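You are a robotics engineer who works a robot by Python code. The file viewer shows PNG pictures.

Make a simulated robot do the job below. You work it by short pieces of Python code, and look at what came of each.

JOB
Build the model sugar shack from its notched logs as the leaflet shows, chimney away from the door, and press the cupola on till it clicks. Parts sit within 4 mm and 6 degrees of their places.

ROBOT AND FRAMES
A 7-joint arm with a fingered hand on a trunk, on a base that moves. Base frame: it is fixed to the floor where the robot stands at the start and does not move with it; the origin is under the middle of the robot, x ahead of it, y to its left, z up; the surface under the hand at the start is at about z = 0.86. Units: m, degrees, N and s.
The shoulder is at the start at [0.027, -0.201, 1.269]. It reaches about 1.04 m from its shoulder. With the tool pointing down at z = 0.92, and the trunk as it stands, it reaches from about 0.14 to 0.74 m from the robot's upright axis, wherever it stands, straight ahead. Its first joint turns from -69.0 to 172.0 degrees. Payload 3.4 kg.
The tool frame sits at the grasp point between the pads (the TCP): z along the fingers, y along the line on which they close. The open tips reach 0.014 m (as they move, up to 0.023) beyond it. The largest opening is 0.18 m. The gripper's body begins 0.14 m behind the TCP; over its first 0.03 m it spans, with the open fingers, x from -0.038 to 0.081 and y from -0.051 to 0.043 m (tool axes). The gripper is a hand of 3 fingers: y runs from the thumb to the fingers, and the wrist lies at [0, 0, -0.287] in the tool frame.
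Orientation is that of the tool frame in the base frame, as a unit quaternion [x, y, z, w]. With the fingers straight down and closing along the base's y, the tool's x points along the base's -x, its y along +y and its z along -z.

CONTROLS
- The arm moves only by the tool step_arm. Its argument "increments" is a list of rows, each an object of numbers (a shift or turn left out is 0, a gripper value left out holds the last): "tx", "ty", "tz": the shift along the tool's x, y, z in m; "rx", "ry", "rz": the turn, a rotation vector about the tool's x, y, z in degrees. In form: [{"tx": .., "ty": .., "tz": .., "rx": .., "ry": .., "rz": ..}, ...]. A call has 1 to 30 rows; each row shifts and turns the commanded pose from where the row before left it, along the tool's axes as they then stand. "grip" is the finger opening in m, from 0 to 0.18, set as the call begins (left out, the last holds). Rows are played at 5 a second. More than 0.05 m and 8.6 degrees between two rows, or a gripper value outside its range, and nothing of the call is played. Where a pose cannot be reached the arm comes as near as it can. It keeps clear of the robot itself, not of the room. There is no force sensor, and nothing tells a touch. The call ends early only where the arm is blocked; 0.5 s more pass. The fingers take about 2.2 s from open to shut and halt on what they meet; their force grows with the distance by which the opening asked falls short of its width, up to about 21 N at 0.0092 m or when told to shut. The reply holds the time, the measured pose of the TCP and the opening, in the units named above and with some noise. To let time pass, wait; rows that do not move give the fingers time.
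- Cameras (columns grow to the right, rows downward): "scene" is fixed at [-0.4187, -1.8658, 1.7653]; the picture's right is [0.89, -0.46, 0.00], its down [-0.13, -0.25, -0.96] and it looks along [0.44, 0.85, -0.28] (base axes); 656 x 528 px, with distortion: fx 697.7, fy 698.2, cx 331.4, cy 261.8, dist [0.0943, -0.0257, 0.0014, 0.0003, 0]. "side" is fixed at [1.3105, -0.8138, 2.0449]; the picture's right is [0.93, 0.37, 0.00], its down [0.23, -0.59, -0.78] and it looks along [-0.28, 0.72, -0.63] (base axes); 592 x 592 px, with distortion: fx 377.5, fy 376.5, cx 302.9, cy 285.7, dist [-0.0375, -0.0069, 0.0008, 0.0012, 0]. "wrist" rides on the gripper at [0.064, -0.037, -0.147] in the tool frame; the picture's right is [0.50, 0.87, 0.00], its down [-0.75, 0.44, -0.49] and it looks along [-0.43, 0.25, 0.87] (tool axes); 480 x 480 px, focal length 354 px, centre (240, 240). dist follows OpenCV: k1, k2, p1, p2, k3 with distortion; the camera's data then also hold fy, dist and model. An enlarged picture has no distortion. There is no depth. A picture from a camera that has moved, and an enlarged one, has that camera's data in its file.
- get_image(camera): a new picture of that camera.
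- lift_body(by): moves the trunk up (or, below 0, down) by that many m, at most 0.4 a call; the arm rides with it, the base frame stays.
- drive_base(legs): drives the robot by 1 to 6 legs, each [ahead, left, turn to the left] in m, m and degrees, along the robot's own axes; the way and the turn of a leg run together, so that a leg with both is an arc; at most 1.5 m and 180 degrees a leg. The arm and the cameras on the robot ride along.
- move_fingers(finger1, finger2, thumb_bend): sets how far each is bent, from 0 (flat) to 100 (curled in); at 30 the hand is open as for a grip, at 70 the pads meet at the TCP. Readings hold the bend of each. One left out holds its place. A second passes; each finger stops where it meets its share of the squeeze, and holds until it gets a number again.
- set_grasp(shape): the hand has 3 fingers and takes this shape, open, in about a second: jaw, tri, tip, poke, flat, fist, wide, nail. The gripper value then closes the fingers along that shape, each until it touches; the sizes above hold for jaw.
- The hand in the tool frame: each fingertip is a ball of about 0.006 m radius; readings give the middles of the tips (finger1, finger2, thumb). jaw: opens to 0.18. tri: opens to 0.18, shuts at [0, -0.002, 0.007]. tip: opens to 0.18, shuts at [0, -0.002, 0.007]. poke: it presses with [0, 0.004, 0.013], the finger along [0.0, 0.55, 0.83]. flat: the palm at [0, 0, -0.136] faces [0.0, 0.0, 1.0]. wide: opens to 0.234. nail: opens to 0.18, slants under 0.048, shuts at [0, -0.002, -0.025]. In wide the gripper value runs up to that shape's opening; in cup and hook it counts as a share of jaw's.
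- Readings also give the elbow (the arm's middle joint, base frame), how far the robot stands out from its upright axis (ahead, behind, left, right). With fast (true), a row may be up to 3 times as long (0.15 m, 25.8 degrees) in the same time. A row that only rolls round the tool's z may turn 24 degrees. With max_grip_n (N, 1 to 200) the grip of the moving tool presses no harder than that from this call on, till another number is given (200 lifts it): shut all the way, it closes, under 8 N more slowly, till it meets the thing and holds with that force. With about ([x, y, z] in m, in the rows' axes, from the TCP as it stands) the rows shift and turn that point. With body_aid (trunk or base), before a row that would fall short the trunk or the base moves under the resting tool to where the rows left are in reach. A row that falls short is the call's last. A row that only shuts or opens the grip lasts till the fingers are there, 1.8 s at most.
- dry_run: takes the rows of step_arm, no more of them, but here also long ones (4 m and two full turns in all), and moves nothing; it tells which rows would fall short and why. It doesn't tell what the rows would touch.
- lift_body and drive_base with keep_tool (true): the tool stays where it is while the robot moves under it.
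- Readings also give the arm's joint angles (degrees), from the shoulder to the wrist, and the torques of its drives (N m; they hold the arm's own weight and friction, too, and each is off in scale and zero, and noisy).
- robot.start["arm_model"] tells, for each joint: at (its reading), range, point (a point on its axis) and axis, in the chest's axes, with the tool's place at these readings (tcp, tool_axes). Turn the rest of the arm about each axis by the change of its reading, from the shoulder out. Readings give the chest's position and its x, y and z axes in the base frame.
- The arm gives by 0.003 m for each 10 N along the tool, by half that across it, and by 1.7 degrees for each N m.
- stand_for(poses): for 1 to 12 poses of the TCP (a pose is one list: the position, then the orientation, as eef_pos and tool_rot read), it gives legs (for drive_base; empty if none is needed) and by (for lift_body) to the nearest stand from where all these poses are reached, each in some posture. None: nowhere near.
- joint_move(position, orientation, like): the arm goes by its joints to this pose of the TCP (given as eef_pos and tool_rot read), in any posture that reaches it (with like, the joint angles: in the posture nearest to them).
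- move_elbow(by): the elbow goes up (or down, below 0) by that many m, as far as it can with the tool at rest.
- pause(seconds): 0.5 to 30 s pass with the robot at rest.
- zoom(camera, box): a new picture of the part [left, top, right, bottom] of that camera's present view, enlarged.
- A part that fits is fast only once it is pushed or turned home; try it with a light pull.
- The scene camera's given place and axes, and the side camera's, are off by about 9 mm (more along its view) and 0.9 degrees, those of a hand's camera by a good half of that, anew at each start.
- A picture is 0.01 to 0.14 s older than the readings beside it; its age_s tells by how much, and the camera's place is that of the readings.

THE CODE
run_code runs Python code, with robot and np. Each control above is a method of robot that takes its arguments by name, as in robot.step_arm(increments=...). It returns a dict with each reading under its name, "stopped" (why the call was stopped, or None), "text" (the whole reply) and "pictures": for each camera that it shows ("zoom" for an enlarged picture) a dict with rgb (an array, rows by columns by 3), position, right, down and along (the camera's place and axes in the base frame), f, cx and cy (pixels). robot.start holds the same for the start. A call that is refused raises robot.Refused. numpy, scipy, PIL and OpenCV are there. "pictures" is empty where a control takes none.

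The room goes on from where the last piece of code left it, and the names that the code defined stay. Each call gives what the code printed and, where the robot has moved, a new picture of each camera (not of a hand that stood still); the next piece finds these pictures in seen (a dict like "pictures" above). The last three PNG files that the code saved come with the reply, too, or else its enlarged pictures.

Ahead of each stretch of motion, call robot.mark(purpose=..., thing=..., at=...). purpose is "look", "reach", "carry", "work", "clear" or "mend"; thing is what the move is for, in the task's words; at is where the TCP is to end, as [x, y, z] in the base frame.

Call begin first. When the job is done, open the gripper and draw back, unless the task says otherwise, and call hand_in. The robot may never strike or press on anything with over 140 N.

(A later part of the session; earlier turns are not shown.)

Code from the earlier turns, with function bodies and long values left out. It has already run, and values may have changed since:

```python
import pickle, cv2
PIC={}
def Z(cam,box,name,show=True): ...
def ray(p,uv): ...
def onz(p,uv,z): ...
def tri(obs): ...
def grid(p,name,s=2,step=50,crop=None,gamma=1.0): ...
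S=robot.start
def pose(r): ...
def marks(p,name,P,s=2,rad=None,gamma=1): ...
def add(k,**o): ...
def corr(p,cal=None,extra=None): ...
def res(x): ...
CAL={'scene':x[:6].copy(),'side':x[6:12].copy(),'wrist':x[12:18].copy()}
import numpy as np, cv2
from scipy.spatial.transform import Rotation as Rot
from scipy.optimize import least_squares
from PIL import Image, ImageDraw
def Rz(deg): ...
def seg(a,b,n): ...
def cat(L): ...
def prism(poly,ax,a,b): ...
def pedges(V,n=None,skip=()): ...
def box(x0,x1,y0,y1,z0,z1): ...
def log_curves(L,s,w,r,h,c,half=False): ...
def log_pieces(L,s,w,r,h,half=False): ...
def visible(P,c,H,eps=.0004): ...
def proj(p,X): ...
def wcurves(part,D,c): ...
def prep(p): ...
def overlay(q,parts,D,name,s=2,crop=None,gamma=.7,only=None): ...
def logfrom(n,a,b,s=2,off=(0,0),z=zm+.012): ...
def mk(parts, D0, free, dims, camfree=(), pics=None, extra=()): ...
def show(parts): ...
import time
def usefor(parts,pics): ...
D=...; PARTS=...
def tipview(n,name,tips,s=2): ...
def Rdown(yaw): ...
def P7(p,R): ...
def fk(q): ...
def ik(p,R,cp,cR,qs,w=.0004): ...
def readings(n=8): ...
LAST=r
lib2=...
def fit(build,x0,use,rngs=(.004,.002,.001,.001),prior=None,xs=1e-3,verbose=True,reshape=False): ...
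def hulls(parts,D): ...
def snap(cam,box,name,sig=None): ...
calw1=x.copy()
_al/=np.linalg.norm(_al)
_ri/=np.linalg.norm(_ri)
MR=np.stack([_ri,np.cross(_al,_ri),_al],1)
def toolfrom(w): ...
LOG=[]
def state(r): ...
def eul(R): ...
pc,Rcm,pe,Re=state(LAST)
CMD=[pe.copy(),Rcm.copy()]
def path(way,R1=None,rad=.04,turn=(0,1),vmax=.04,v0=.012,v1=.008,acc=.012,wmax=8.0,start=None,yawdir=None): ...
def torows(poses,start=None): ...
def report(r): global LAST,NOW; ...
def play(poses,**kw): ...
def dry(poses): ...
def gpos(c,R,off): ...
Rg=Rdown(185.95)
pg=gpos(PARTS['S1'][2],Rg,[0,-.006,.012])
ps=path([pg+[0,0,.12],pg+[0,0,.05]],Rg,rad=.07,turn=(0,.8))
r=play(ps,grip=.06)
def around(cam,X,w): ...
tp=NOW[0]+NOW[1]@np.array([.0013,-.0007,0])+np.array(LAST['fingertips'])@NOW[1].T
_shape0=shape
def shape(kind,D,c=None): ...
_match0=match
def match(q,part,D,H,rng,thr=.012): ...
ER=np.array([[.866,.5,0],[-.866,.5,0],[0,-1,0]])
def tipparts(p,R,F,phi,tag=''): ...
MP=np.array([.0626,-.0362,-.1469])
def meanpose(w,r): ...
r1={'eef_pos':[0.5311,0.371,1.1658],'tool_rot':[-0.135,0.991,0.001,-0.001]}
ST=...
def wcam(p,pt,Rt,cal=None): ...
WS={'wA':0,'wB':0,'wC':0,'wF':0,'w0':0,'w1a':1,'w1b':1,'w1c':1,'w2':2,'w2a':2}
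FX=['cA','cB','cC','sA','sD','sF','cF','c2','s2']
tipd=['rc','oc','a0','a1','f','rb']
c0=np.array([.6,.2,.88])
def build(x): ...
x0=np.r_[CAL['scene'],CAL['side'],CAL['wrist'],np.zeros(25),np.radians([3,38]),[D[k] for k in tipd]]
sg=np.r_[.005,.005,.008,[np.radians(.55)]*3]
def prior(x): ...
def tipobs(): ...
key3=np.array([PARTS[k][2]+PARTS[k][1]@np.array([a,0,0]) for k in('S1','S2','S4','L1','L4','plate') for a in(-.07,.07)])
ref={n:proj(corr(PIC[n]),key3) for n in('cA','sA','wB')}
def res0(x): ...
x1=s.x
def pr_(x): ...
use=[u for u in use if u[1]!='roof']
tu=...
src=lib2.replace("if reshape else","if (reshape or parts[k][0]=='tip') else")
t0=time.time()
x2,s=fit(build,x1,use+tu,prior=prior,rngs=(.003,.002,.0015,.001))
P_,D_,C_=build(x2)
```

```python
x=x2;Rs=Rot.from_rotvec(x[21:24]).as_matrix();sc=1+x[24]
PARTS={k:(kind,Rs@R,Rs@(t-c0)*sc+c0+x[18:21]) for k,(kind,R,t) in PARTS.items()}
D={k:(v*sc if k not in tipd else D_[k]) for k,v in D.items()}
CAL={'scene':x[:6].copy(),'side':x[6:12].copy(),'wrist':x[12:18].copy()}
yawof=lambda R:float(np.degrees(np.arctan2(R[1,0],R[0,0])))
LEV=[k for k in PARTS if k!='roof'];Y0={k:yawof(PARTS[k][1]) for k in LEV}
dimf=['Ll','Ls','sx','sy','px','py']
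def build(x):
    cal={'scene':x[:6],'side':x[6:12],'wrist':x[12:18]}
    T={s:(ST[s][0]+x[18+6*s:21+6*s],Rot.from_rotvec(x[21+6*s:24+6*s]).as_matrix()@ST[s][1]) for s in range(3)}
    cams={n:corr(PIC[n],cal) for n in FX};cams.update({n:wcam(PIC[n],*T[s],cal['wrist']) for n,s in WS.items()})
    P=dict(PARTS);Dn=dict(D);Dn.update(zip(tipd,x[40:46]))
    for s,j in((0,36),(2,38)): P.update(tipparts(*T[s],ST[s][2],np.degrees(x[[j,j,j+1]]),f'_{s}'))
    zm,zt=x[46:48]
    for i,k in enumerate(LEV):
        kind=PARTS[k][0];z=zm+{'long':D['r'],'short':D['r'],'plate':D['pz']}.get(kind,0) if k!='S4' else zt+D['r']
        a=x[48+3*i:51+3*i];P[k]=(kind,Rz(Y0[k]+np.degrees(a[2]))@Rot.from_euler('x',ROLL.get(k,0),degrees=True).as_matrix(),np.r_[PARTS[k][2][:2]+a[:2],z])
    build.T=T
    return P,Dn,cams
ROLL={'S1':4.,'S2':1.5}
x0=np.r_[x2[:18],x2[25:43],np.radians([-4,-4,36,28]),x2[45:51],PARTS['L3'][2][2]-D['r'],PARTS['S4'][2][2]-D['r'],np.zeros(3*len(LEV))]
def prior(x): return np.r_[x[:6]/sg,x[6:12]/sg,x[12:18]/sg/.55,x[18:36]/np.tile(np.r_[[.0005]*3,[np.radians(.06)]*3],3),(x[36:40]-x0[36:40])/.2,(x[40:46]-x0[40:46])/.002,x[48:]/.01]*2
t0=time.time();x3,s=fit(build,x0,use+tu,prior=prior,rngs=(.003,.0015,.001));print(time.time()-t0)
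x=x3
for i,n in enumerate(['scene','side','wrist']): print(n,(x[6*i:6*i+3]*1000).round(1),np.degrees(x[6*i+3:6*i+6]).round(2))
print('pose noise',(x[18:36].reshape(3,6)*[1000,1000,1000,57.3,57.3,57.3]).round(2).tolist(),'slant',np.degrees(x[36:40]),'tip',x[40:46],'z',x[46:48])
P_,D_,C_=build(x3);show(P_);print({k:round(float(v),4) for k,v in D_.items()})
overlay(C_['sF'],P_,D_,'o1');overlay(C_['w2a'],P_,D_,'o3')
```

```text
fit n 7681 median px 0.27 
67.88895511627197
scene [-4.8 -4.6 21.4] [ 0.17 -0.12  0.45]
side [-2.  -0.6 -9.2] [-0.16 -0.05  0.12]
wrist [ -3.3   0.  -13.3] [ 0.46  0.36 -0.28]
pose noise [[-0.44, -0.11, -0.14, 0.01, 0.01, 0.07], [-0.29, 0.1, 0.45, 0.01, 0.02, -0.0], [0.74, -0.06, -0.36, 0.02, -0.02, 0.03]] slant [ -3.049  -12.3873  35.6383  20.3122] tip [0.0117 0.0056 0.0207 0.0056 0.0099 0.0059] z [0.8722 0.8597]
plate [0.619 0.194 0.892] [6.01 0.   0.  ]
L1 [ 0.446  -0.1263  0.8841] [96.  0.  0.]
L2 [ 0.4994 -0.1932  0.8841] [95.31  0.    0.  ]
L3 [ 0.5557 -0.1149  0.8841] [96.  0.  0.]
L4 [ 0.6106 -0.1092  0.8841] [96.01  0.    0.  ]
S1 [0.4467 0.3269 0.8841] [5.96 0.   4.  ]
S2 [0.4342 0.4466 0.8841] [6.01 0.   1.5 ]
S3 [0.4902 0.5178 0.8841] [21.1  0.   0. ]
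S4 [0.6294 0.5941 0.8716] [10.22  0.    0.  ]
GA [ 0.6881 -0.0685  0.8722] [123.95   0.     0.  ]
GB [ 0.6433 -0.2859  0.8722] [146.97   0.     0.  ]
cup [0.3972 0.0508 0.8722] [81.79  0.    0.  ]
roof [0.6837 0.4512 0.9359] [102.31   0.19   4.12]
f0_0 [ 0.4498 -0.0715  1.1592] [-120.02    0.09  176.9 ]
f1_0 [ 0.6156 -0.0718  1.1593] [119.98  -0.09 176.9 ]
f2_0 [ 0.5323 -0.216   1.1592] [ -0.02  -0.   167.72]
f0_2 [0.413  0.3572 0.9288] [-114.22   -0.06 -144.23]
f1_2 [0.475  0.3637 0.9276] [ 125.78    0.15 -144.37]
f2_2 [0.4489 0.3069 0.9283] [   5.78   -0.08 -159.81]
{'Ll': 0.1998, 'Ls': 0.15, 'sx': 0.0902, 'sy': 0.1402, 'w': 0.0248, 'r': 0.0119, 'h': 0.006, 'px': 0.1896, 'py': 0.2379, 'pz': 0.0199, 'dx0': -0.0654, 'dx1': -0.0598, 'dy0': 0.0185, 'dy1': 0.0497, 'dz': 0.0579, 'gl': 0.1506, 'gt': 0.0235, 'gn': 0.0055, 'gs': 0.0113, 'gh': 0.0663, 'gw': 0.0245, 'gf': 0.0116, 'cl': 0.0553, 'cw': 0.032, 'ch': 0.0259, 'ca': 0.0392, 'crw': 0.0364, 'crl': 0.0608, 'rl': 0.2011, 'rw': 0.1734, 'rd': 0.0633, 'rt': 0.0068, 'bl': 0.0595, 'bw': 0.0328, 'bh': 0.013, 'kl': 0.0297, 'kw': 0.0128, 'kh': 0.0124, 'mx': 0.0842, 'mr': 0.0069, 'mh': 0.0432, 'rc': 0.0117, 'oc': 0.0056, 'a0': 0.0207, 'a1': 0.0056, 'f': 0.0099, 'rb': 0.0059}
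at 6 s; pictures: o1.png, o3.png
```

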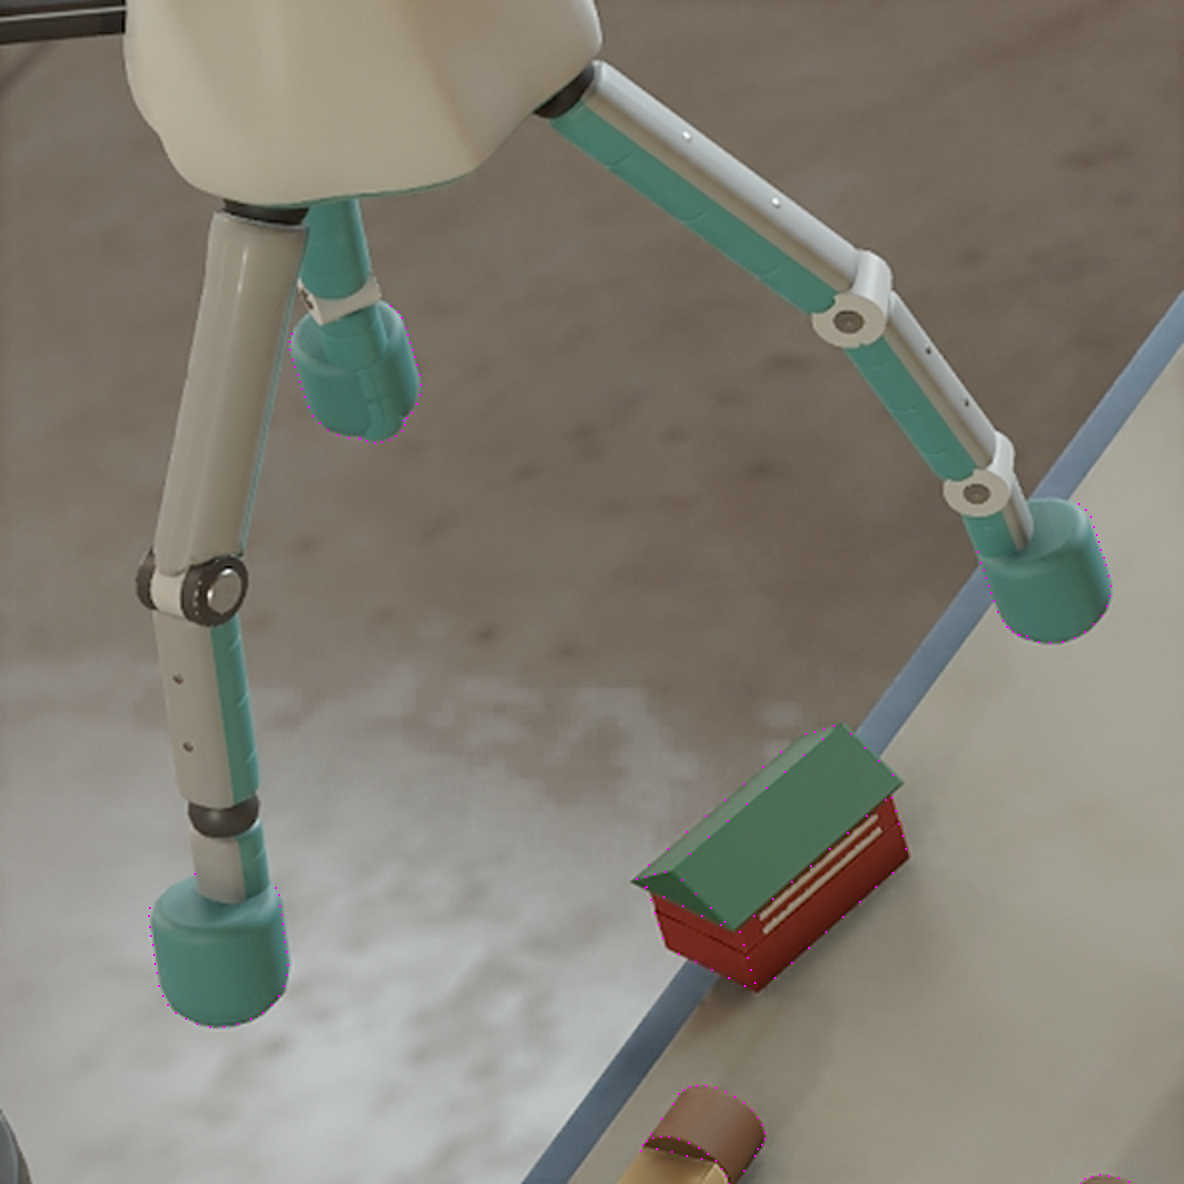

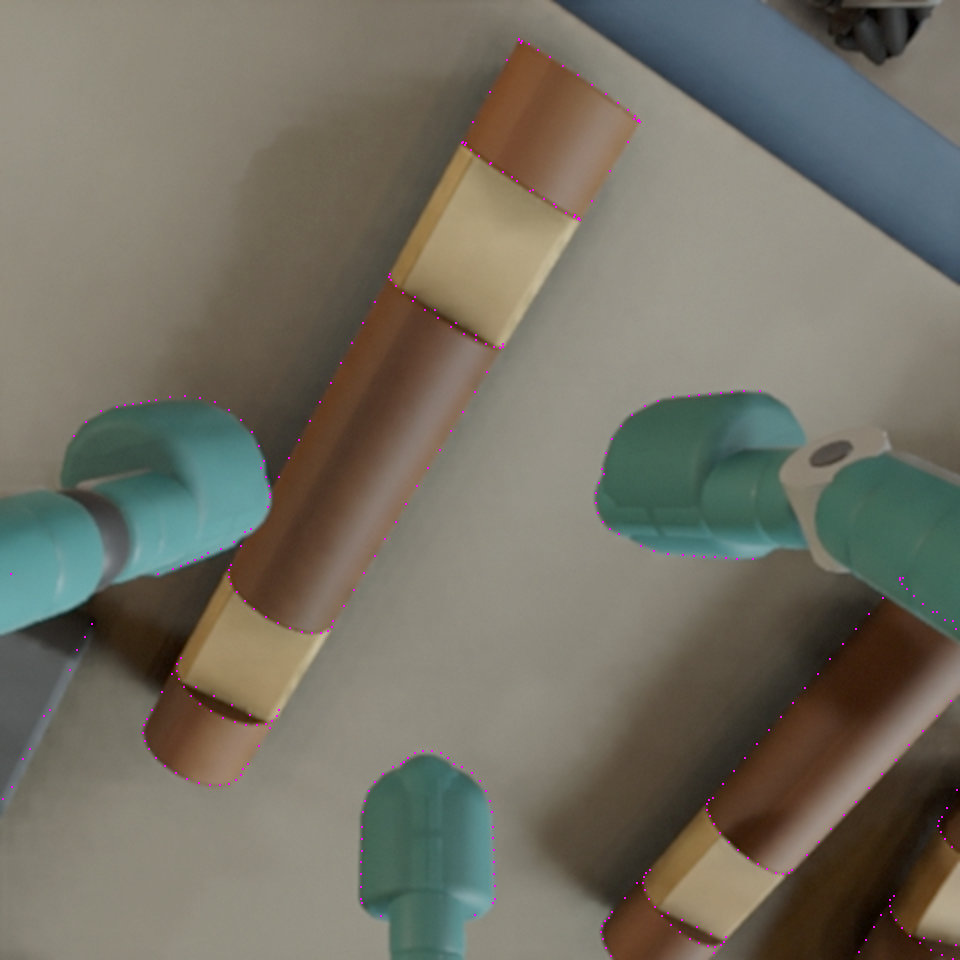

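```python
CAL={'scene':x3[:6].copy(),'side':x3[6:12].copy(),'wrist':x3[12:18].copy()}
PARTS={k:v for k,v in P_.items() if v[0]!='tip'};D=dict(D_)
D.update(Ll=.2,Ls=.15,sx=.09,sy=.14,w=.0248,r=.012,h=.006,px=.19,py=.239,pz=.02,rl=.207,f=.009,rb=.006)
kind,R,t=PARTS['roof'];PARTS['roof']=(kind,R,t+[0,0,.0008])
build(x3);TRUE=build.T[2];print(TRUE[0],eul(TRUE[1]),CMD[0])
pickle.dump((CAL,PARTS,D),open('cal.pkl','wb'))
def tocmd(p,R):
    # commanded pose that should bring the true pose to (p,R), by the offset last measured
    return CMD[0]+(p-TRUE[0]),R@TRUE[1].T@CMD[1]
robot.mark(purpose='reach',thing='short log',at=[0.4455,0.3386,0.893])
r=robot.move_fingers(finger1=63.3,finger2=63.3,thumb_bend=58.0);report(r)
```

```text
[0.4459 0.3427 0.9347] [-174.2228    0.0847    0.1204] [0.447  0.3433 0.9339]
t 6.9 stopped None | cmd [0.447  0.3433 0.9339] [-174.05    0.      0.  ] | cam-cmd mm [-2.1 -0.7  1.2] [-174.23   -0.01    0.16] | eef-cmd [-1.7 -0.3  0.9] [-174.27   -0.01    0.11]
  grip 0.0363 [63.0, 63.0, 57.0] [[0.019, 0.0102, 0.0075], [-0.0186, 0.0113, 0.0068], [0.0006, -0.0359, 0.0065]] q [82.3, 47.1, -88.6, 131.8, 81.8, -90.6, 4.3] tq [19.68, 2.14, 8.02, 3.38, -0.58, 0.36, 0.21] chest [-0.0023, 0.3401, 1.27]
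at 7 s; pictures: scene, wrist, side
```

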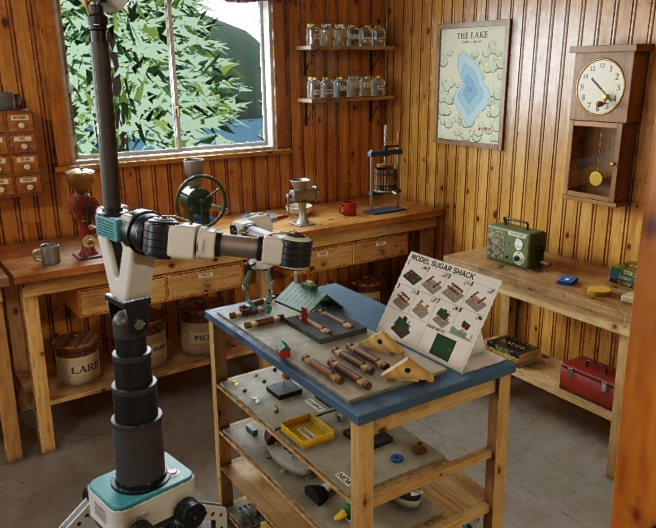

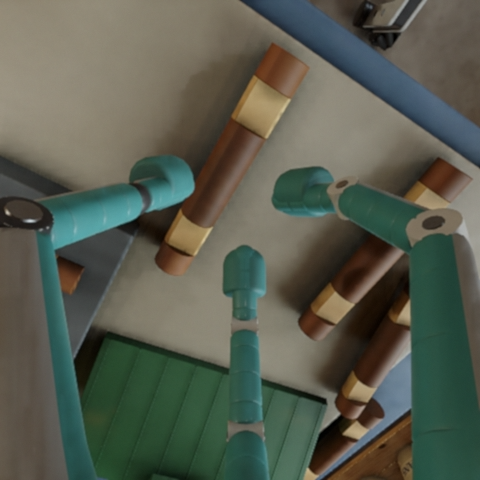

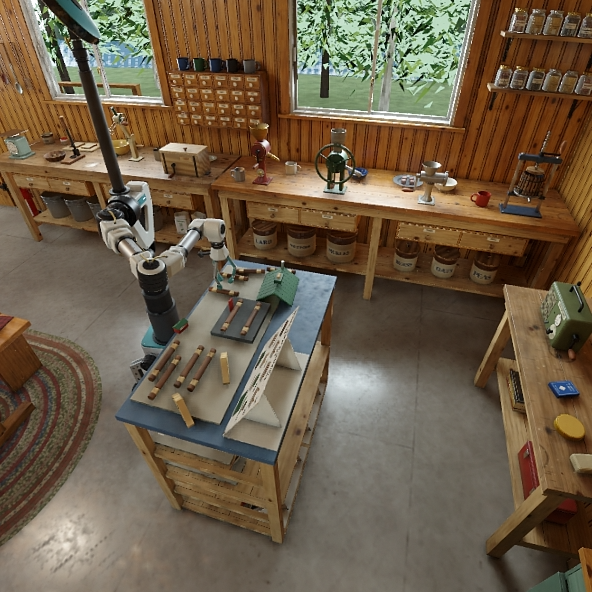

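```python
def slants(F):
    r=np.hypot(*np.array(F)[:,:2].T);return [np.interp(r[0],[0,.036,.096],[59,35.6,-3]),np.interp(r[1],[0,.036,.096],[59,35.6,-3]),np.interp(r[2],[0,.036,.096],[40,20.3,-12.4])]
def getpics(foci,wboxes=(),fixed=('scene','side'),w=(109,99)):
    L=[]
    p=prep({**robot.get_image(camera='wrist')['pictures']['wrist'],'cam':'wrist','sig':.7});L.append(p)
    for b in wboxes: L.append(snap('wrist',b,'tmp',1.1))
    for X in foci:
        for cam,ww in zip(('scene','side'),w):
            if cam in fixed: L.append(snap(cam,around(cam,X,ww),'tmp'))
    return L
HELD={}
def look(static,held=None,free=(),foci=None,wboxes=([90,40,390,340],),rngs=(.003,.0015,.001,.0008),fixed=('scene','side'),pics=None,rel0=None,freedof=range(6),tips=True,hs=(.004,.08)):
    """fit the true tool pose (+ pose of the held part in the tool frame, + poses of parts in free)"""
    global TRUE,VIEW
    L=pics or getpics(foci if foci is not None else [CMD[0]],wboxes,fixed)
    p0_,R0_=meanpose(L[0],LAST);F=LAST['fingertips'];ph=slants(F);fr=[(k,i) for k in free for i in freedof]
    if held: Rh,th=rel0 or HELD[held]
    def build(x):
        p=p0_+x[:3];R=Rot.from_rotvec(x[3:6]).as_matrix()@R0_;P=dict(PARTS);P.update(tipparts(p,R,F,ph))
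        if held:
            build.rel=(Rh@Rot.from_rotvec(x[9:12]).as_matrix(),th+x[6:9]);P[held]=(PARTS[held][0],R@build.rel[0],p+R@build.rel[1])
        v={k:np.zeros(6) for k in free}
        for (k,i),a in zip(fr,x[12:]): v[k][i]=a
        for k in free: P[k]=(PARTS[k][0],PARTS[k][1]@Rot.from_rotvec(v[k][3:]).as_matrix(),PARTS[k][2]+v[k][:3])
        build.T=(p,R)
        return P,D,{str(i):(wcam(q,p,R) if q['cam']=='wrist' else fx[i]) for i,q in enumerate(L)}
    fx={i:corr(q) for i,q in enumerate(L) if q['cam']!='wrist'}
    sig=np.r_[[.0006]*3,[np.radians(.07)]*3,[hs[0]]*3,[hs[1]]*3,[.004 if i<3 else .08 for k,i in fr]]
    use=[(str(i),k) for i,q in enumerate(L) for k in(list(static) if q['cam']=='wrist' else [])+list(free)+([held] if held else [])+(['f0','f1','f2'] if tips and q['cam']!='wrist' else [])]
    x,s=fit(build,np.zeros(12+len(fr)),use,rngs=rngs,prior=lambda x:2*x/sig)
    P,_,Cm=build(x);TRUE=build.T;VIEW=(P,Cm,L)
    print('true-cmd mm',((TRUE[0]-CMD[0])*1000).round(1),'true',TRUE[0],eul(TRUE[1]).round(2),'vs reading',(x[:3]*1000).round(1),np.degrees(x[3:6]).round(2))
    if held: HELD[held]=build.rel;PARTS[held]=P[held];print(' held',held,'in tool',(build.rel[1]*1000).round(1),end=' ');show({held:P[held]})
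    for k in free: PARTS[k]=P[k];print(' ',end='');show({k:P[k]})
    return P
def view(name='v',idx=None,s=1.4,marks=True):
    P,Cm,L=VIEW;idx=idx or range(1,min(len(L),4))
    ims=[overlay(Cm[str(i)],P if marks else {},D,None,s=s) for i in idx]
    im=Image.new('RGB',(sum(i.width for i in ims),max(i.height for i in ims)));x=0
    for i in ims: im.paste(i,(x,0));x+=i.width
    im.save(name+'.png')
def inplate(k):
    _,Rp,tp=PARTS['plate'];_,R,t=PARTS[k];return (Rp.T@(t-tp)*1000).round(1),Rot.from_matrix(Rp.T@R).as_euler('ZYX',degrees=True).round(2)
def intool(k): return ((PARTS[k][2]-TRUE[0])@TRUE[1]*1000).round(1)
Rg=Rdown(186);pg=gpos(PARTS['S1'][2],Rg,[0,-.012,.009])
pc_,Rc_=tocmd(pg,Rg)
r=play(path([pc_],Rc_,turn=(0,.6),v1=.005,vmax=.02),max_grip_n=12)
look(['S1','S2','plate'],foci=[pg]);print(intool('S1'));view()
```

```text
t 8.0 stopped None | cmd [0.4465 0.3395 0.8923] [-173.83   -0.08   -0.12] | cam-cmd mm [-2.3 -0.6  1.4] [-173.68    0.03    0.08] | eef-cmd [-1.  -0.   1.3] [-173.7    -0.12    0.11]
  grip 0.0363 [63.0, 63.0, 57.0] [[0.019, 0.0102, 0.0075], [-0.0186, 0.0113, 0.0068], [0.0006, -0.0359, 0.0065]] q [78.1, 47.5, -91.3, 131.0, 75.9, -87.9, 3.1] tq [19.71, 1.81, 8.95, 3.72, -0.75, 0.45, 0.21] chest [-0.0023, 0.34, 1.27]
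fit n 585 median px 0.47 
true-cmd mm [-2.6 -1.1  1.4] true [0.4439 0.3384 0.8937] [-173.68   -0.04    0.11] vs reading [-0.9 -0.8  0. ] [-0.02 -0.    0.01]
[ -1.5 -11.7   9.6]
at 8 s; pictures: scene, wrist, side
```

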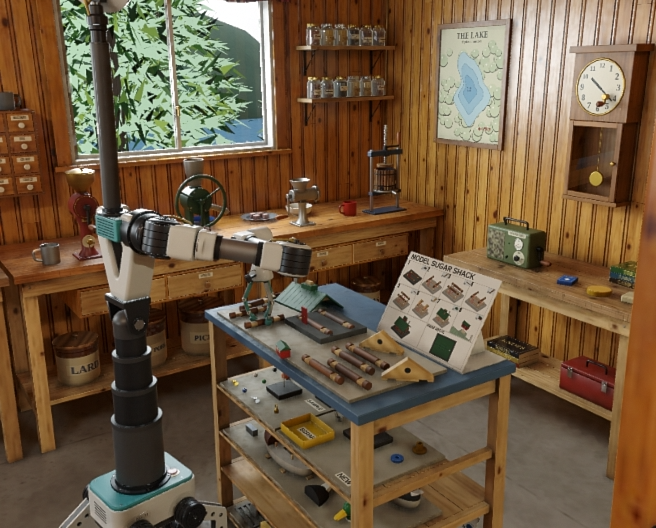

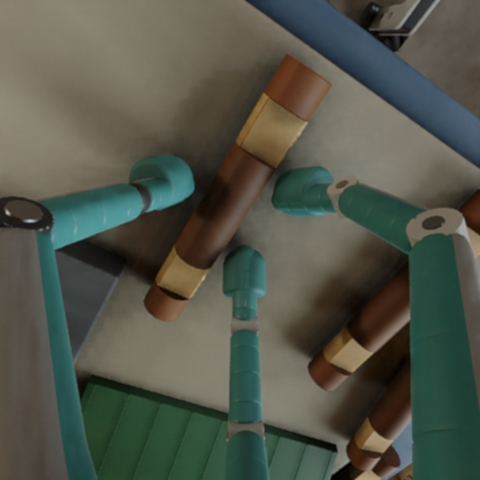

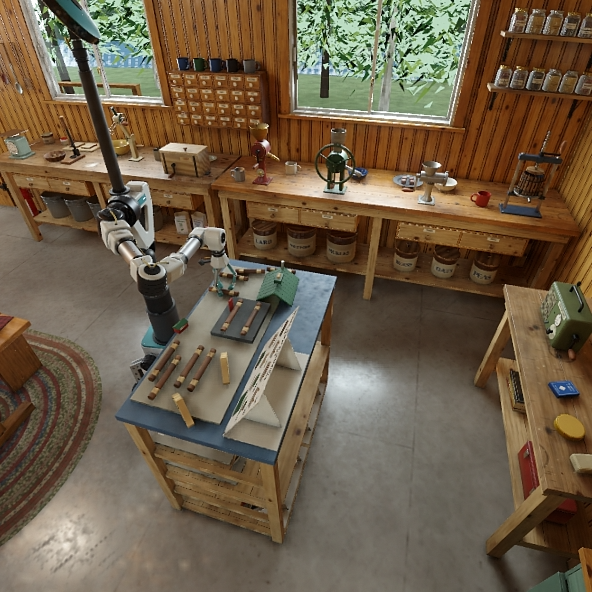

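```python
def view(idx=None,s=1.5,marks=True):
    P,Cm,L=VIEW
    for j,i in enumerate(idx or range(1,min(len(L),4))): overlay(Cm[str(i)],P if marks else {},D,f'v{j}',s=s)
def grab(k):
    _,R,t=PARTS[k];HELD[k]=(TRUE[1].T@R,TRUE[1].T@(t-TRUE[0]))
grab('S1')
r=robot.move_fingers(finger1=69,finger2=69,thumb_bend=63.5);report(r)
look(['S2','plate'],held='S1',foci=[CMD[0]],w=(70,60));view()
```

```text
t 9.5 stopped None | cmd [0.4465 0.3395 0.8923] [-173.83   -0.08   -0.12] | cam-cmd mm [-2.4 -0.3  1.9] [-173.71    0.07    0.07] | eef-cmd [-1.   0.3  1.7] [-173.7    -0.12    0.11]
  grip 0.0166 [69.0, 69.0, 62.0] [[0.0072, 0.0041, 0.0067], [-0.0069, 0.0042, 0.0067], [-0.0003, -0.027, 0.0084]] q [78.2, 47.5, -91.3, 131.1, 75.9, -87.9, 3.2] tq [18.81, 1.59, 7.79, 3.58, -0.5, 0.18, 0.13] chest [-0.0025, 0.3402, 1.27]
Traceback (most recent call last):
  File "code26", line 9, in <module>
    look(['S2','plate'],held='S1',foci=[CMD[0]],w=(70,60));view()
    ~~~~^^^^^^^^^^^^^^^^^^^^^^^^^^^^^^^^^^^^^^^^^^^^^^^^^^
TypeError: look() got an unexpected keyword argument 'w'
at 9 s; pictures: scene, wrist, side
```

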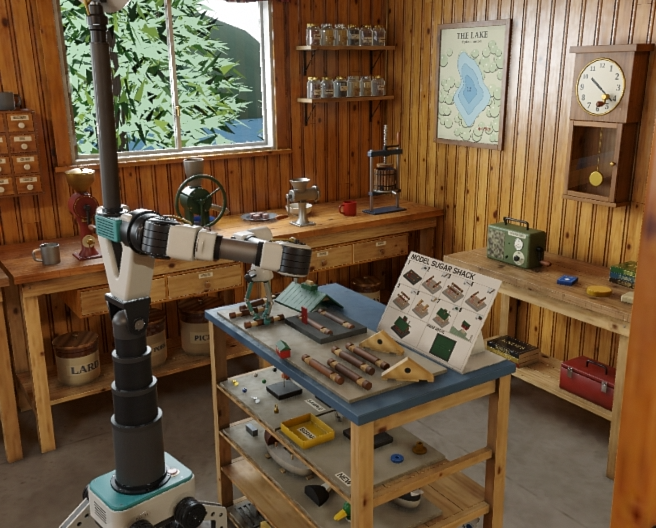

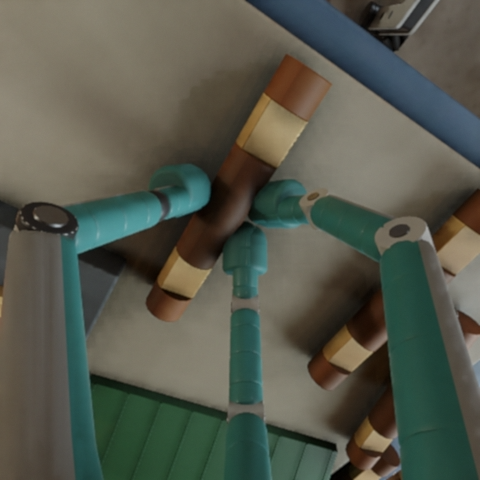

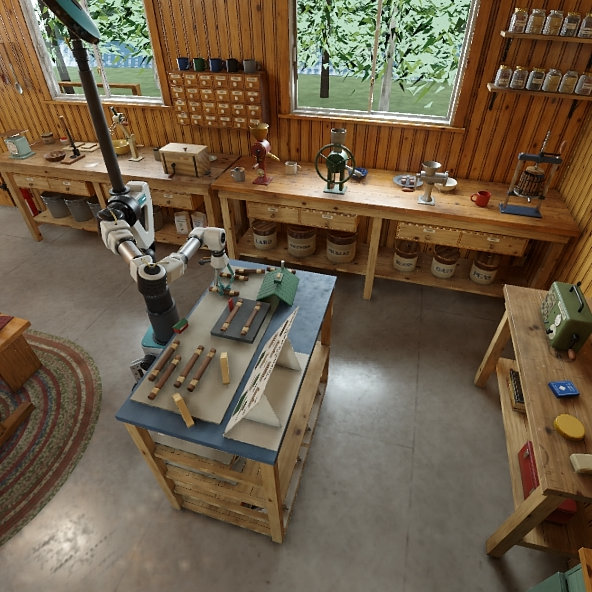

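```python
L=getpics([CMD[0]],([140,110,340,310],),w=(60,50))
look(['S2','plate'],held='S1',pics=L);view(s=2)
```

```text
fit n 749 median px 0.57 
true-cmd mm [-2.8 -0.4  2.2] true [0.4438 0.3391 0.8945] [-173.74   -0.05    0.16] vs reading [-1.  -0.4  0.4] [-0.07  0.01 -0.04]
 held S1 in tool [ -1.7 -11.2  10.4] S1 [0.4467 0.3281 0.8841] [ 6.27 -0.02  1.32]
at 9 s; pictures: v0.png, v1.png, v2.png
```

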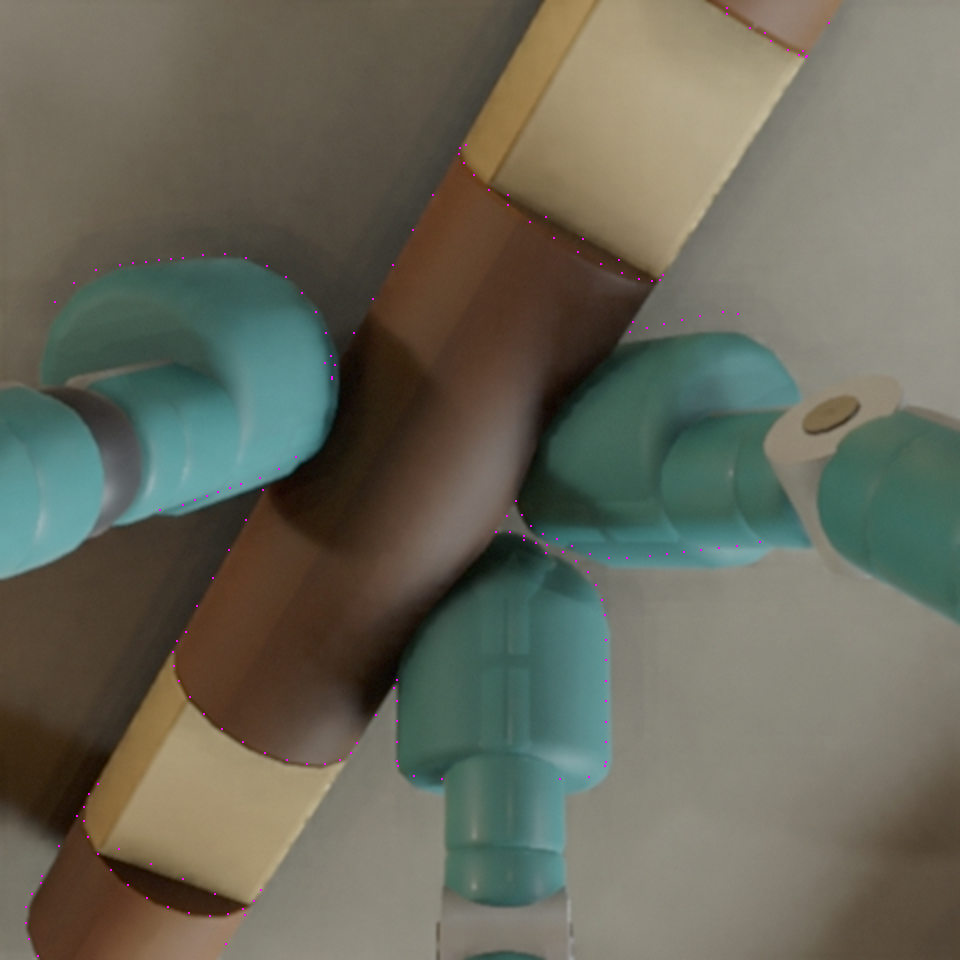

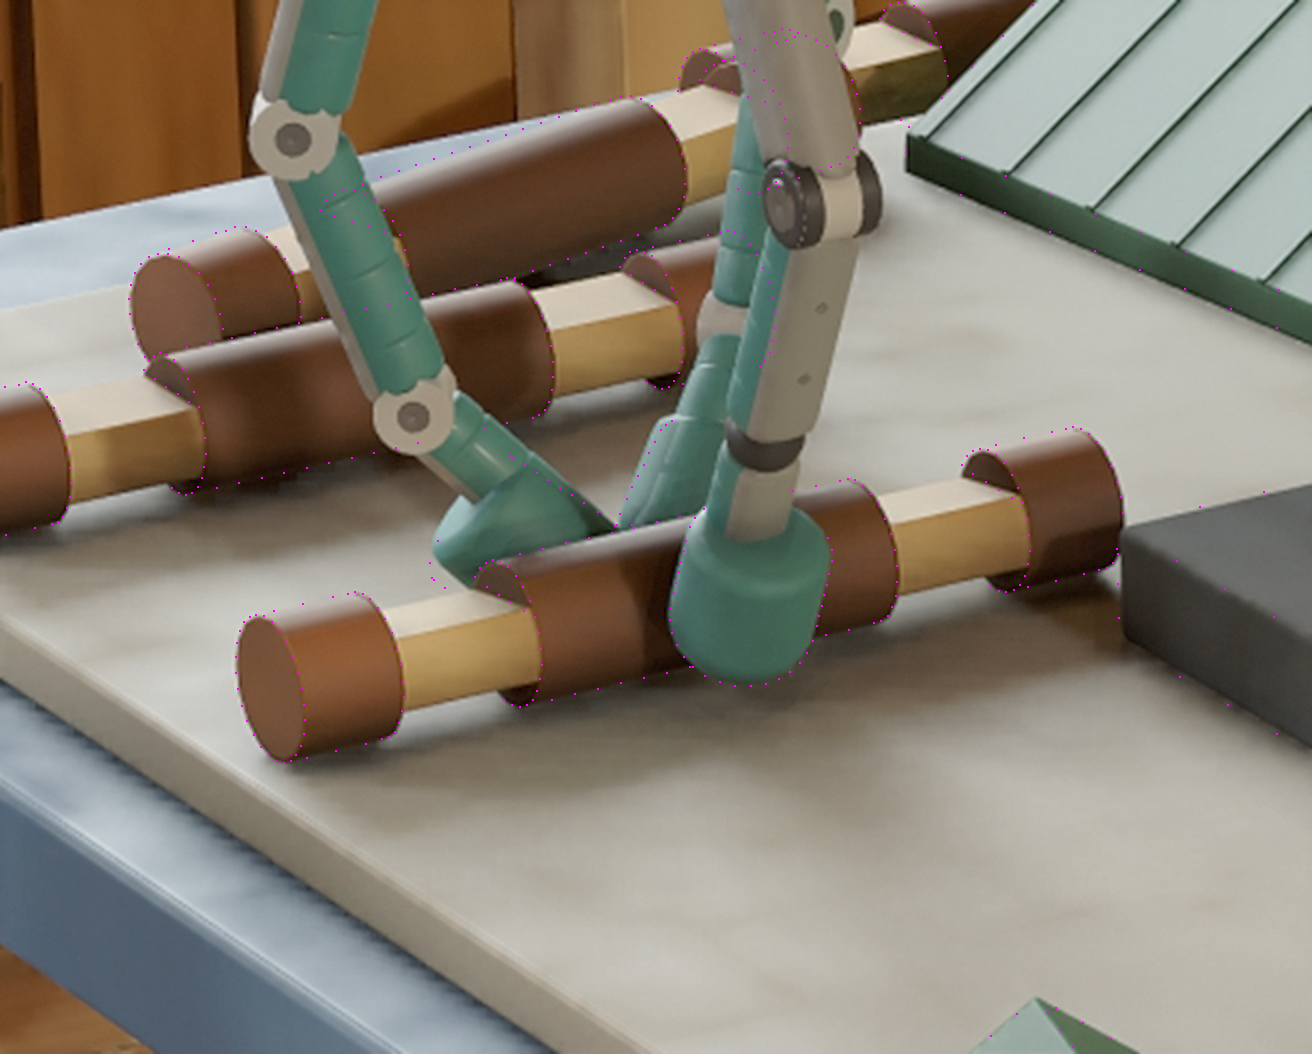

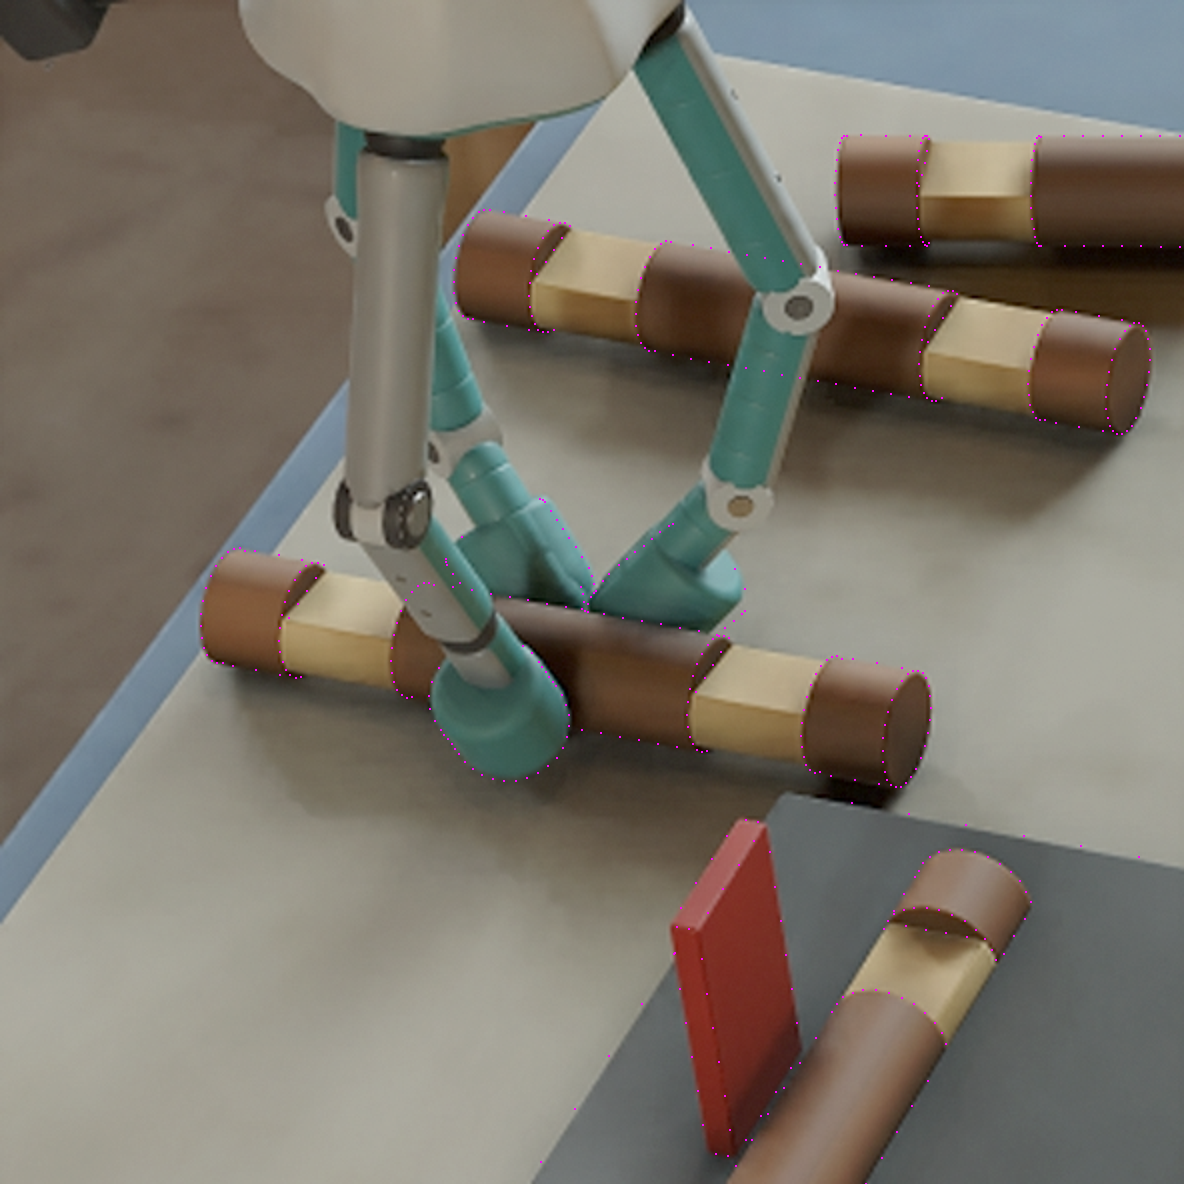

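```python
def place_pose(kind,side,level):
    # centre and yaw of a part's place; level: height of its origin over the plate
    _,Rp,tp=PARTS['plate']
    return tp+Rp@np.array([0,side*D['sy']/2,level] if kind!='long' else [side*D['sx']/2,0,level])
tgt=place_pose('short',-1,.012);print(tgt)
robot.mark(purpose='carry',thing='short log',at=list(map(float,tgt+[0,.011,.010])))
r=play(path([CMD[0]+[0,0,.03]],v0=.004,acc=.005,v1=.008))
look(['S2','plate'],held='S1',foci=[CMD[0]]);view([1,2])
```

```text
[0.6264 0.1244 0.904 ]
t 10.6 stopped None | cmd [0.4465 0.3395 0.9223] [-173.83   -0.08   -0.12] | cam-cmd mm [-3.1  1.6  1. ] [-173.68    0.09    0.11] | eef-cmd [-3.  -0.7  1.1] [-173.81   -0.12    0.11]
  grip 0.0165 [69.0, 70.0, 62.0] [[0.0072, 0.0041, 0.0067], [-0.0061, 0.0042, 0.0071], [-0.0003, -0.027, 0.0084]] q [80.6, 47.7, -88.9, 132.2, 79.9, -90.1, 3.7] tq [21.08, 1.59, 8.52, 2.62, -0.61, 0.27, 0.26] chest [-0.0024, 0.3401, 1.27]
fit n 896 median px 0.43 
true-cmd mm [-3.5  0.2  0.6] true [0.4431 0.3397 0.9229] [-173.75   -0.03    0.15] vs reading [-0.4 -0.2 -0.4] [-0.04  0.01 -0.01]
 held S1 in tool [ -1.6 -11.3  10.5] S1 [0.4459 0.3286 0.9124] [6.5  0.05 1.65]
at 11 s; pictures: scene, wrist, side, v0.png, v1.png
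```

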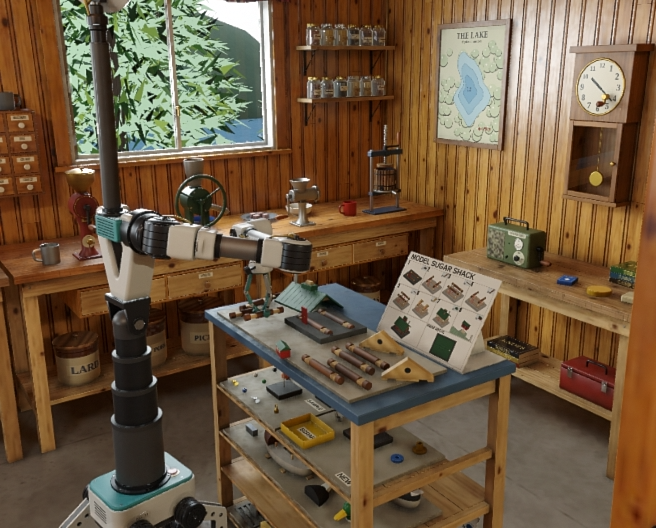

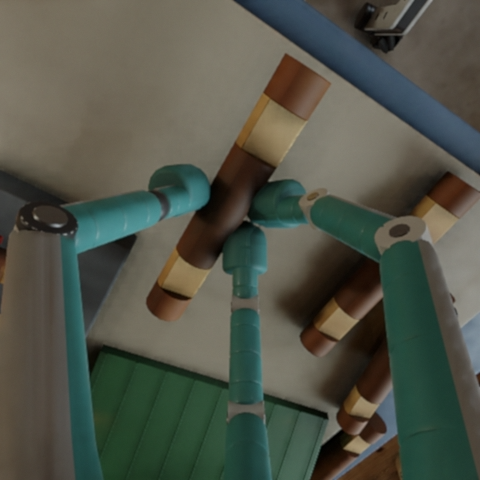

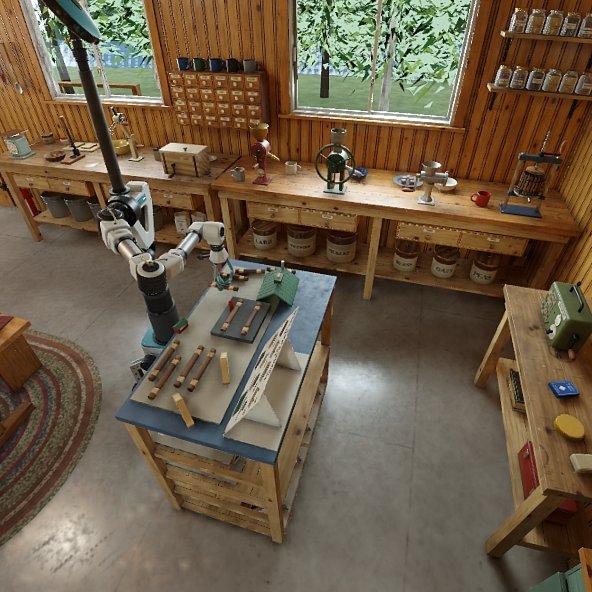

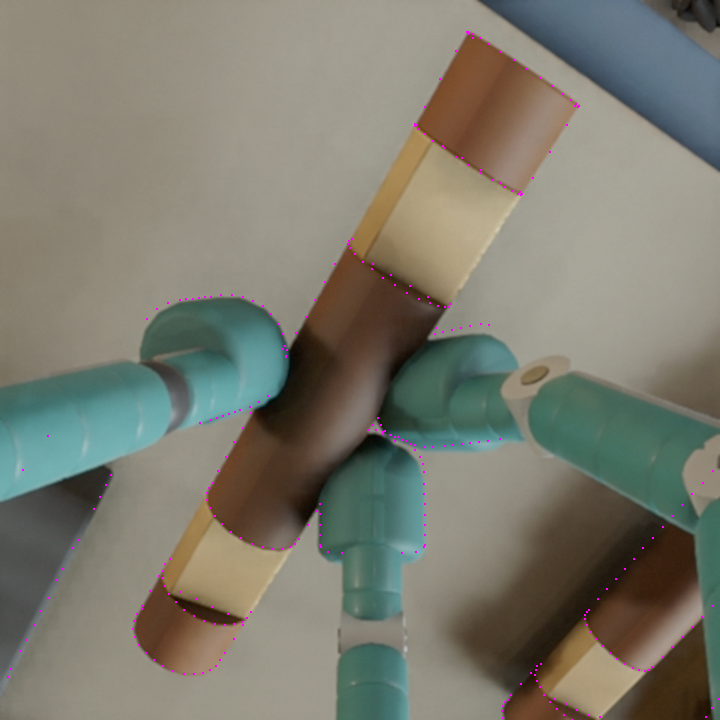

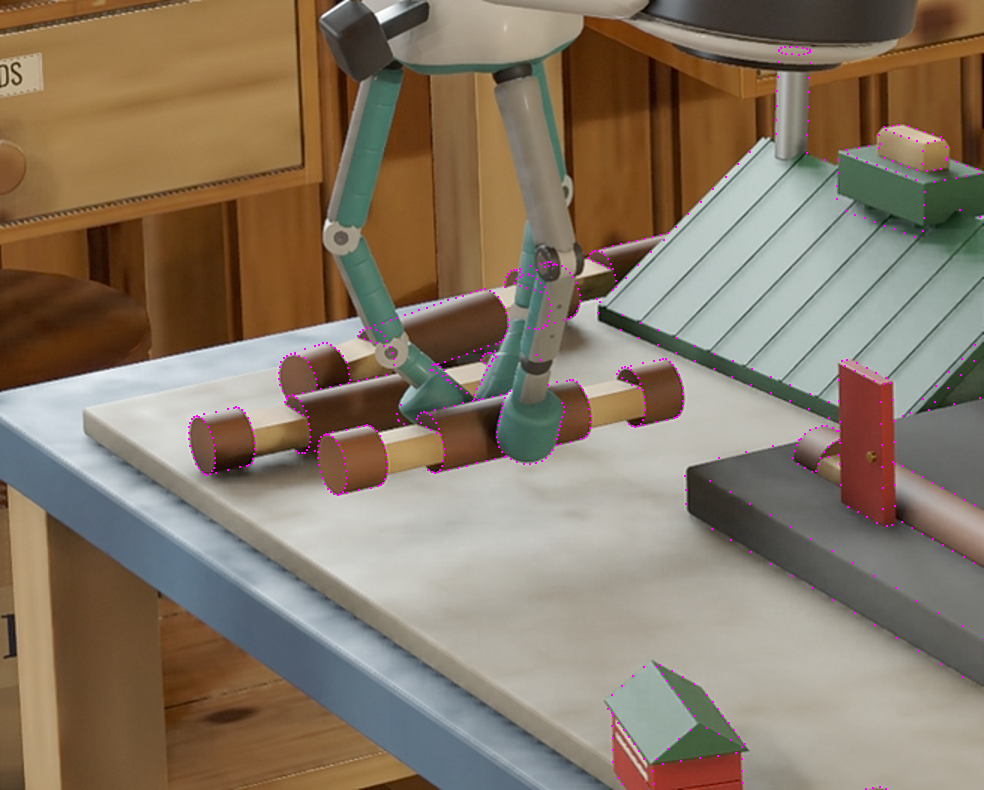

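```python
def toolfor(k,c,Rpart):
    Rh,th=HELD[k];R=Rpart@Rh.T;return c-R@th,R
def level_yaw(k,yaw):
    # the part level, turned to yaw (or yaw+180, whichever is nearer to how it is held)
    y=yawof(PARTS[k][1]);d=(yaw-y+90)%180-90;return Rz(y+d)
tgt=place_pose('short',1,.012);Rt=level_yaw('S1',6.0)@Rot.from_euler('x',1.0,degrees=True).as_matrix()
pt,Rtt=toolfor('S1',tgt,Rt);pc_,Rc_=tocmd(pt+[0,0,.016],Rtt)
robot.mark(purpose='carry',thing='short log',at=list(map(float,pt)))
ps=path([CMD[0]+[0,0,.035],pc_+[0,0,.04],pc_],Rc_,rad=.035,turn=(.1,.8),vmax=.035,v1=.006);print(len(ps))
r=play(ps)
look(['plate'],held='S1',foci=[tgt]);print(inplate('S1'));view()
```

```text
9
t 13.0 stopped None | cmd [0.6124 0.2746 0.9298] [-174.33   -0.03    0.53] | cam-cmd mm [-2.2  0.1  3.9] [-174.13    0.2     0.77] | eef-cmd [-0.9 -0.5  3.8] [-174.16   -0.04    0.69]
  grip 0.0166 [69.0, 70.0, 62.0] [[0.0072, 0.0041, 0.0067], [-0.0061, 0.0042, 0.0071], [-0.0003, -0.027, 0.0084]] q [83.7, 48.4, -87.2, 105.4, 83.7, -89.3, -23.3] tq [23.52, 2.58, 9.29, 2.53, -0.66, 0.43, 0.17] chest [-0.0004, 0.3406, 1.2714]
fit n 875 median px 0.5 
true-cmd mm [-1.6 -0.3  3.5] true [0.6108 0.2743 0.9332] [-174.14    0.06    0.73] vs reading [ 0.  -0.1 -0.4] [-0.01  0.02  0.  ]
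 held S1 in tool [ -1.6 -11.3  10.5] S1 [0.6136 0.2632 0.9229] [ 6.14  0.02 -0.94]
(array([ 1.9, 69.4, 30.9]), array([ 0.13,  0.02, -0.94]))
at 13 s; pictures: scene, wrist, side, v0.png, v1.png, v2.png
```

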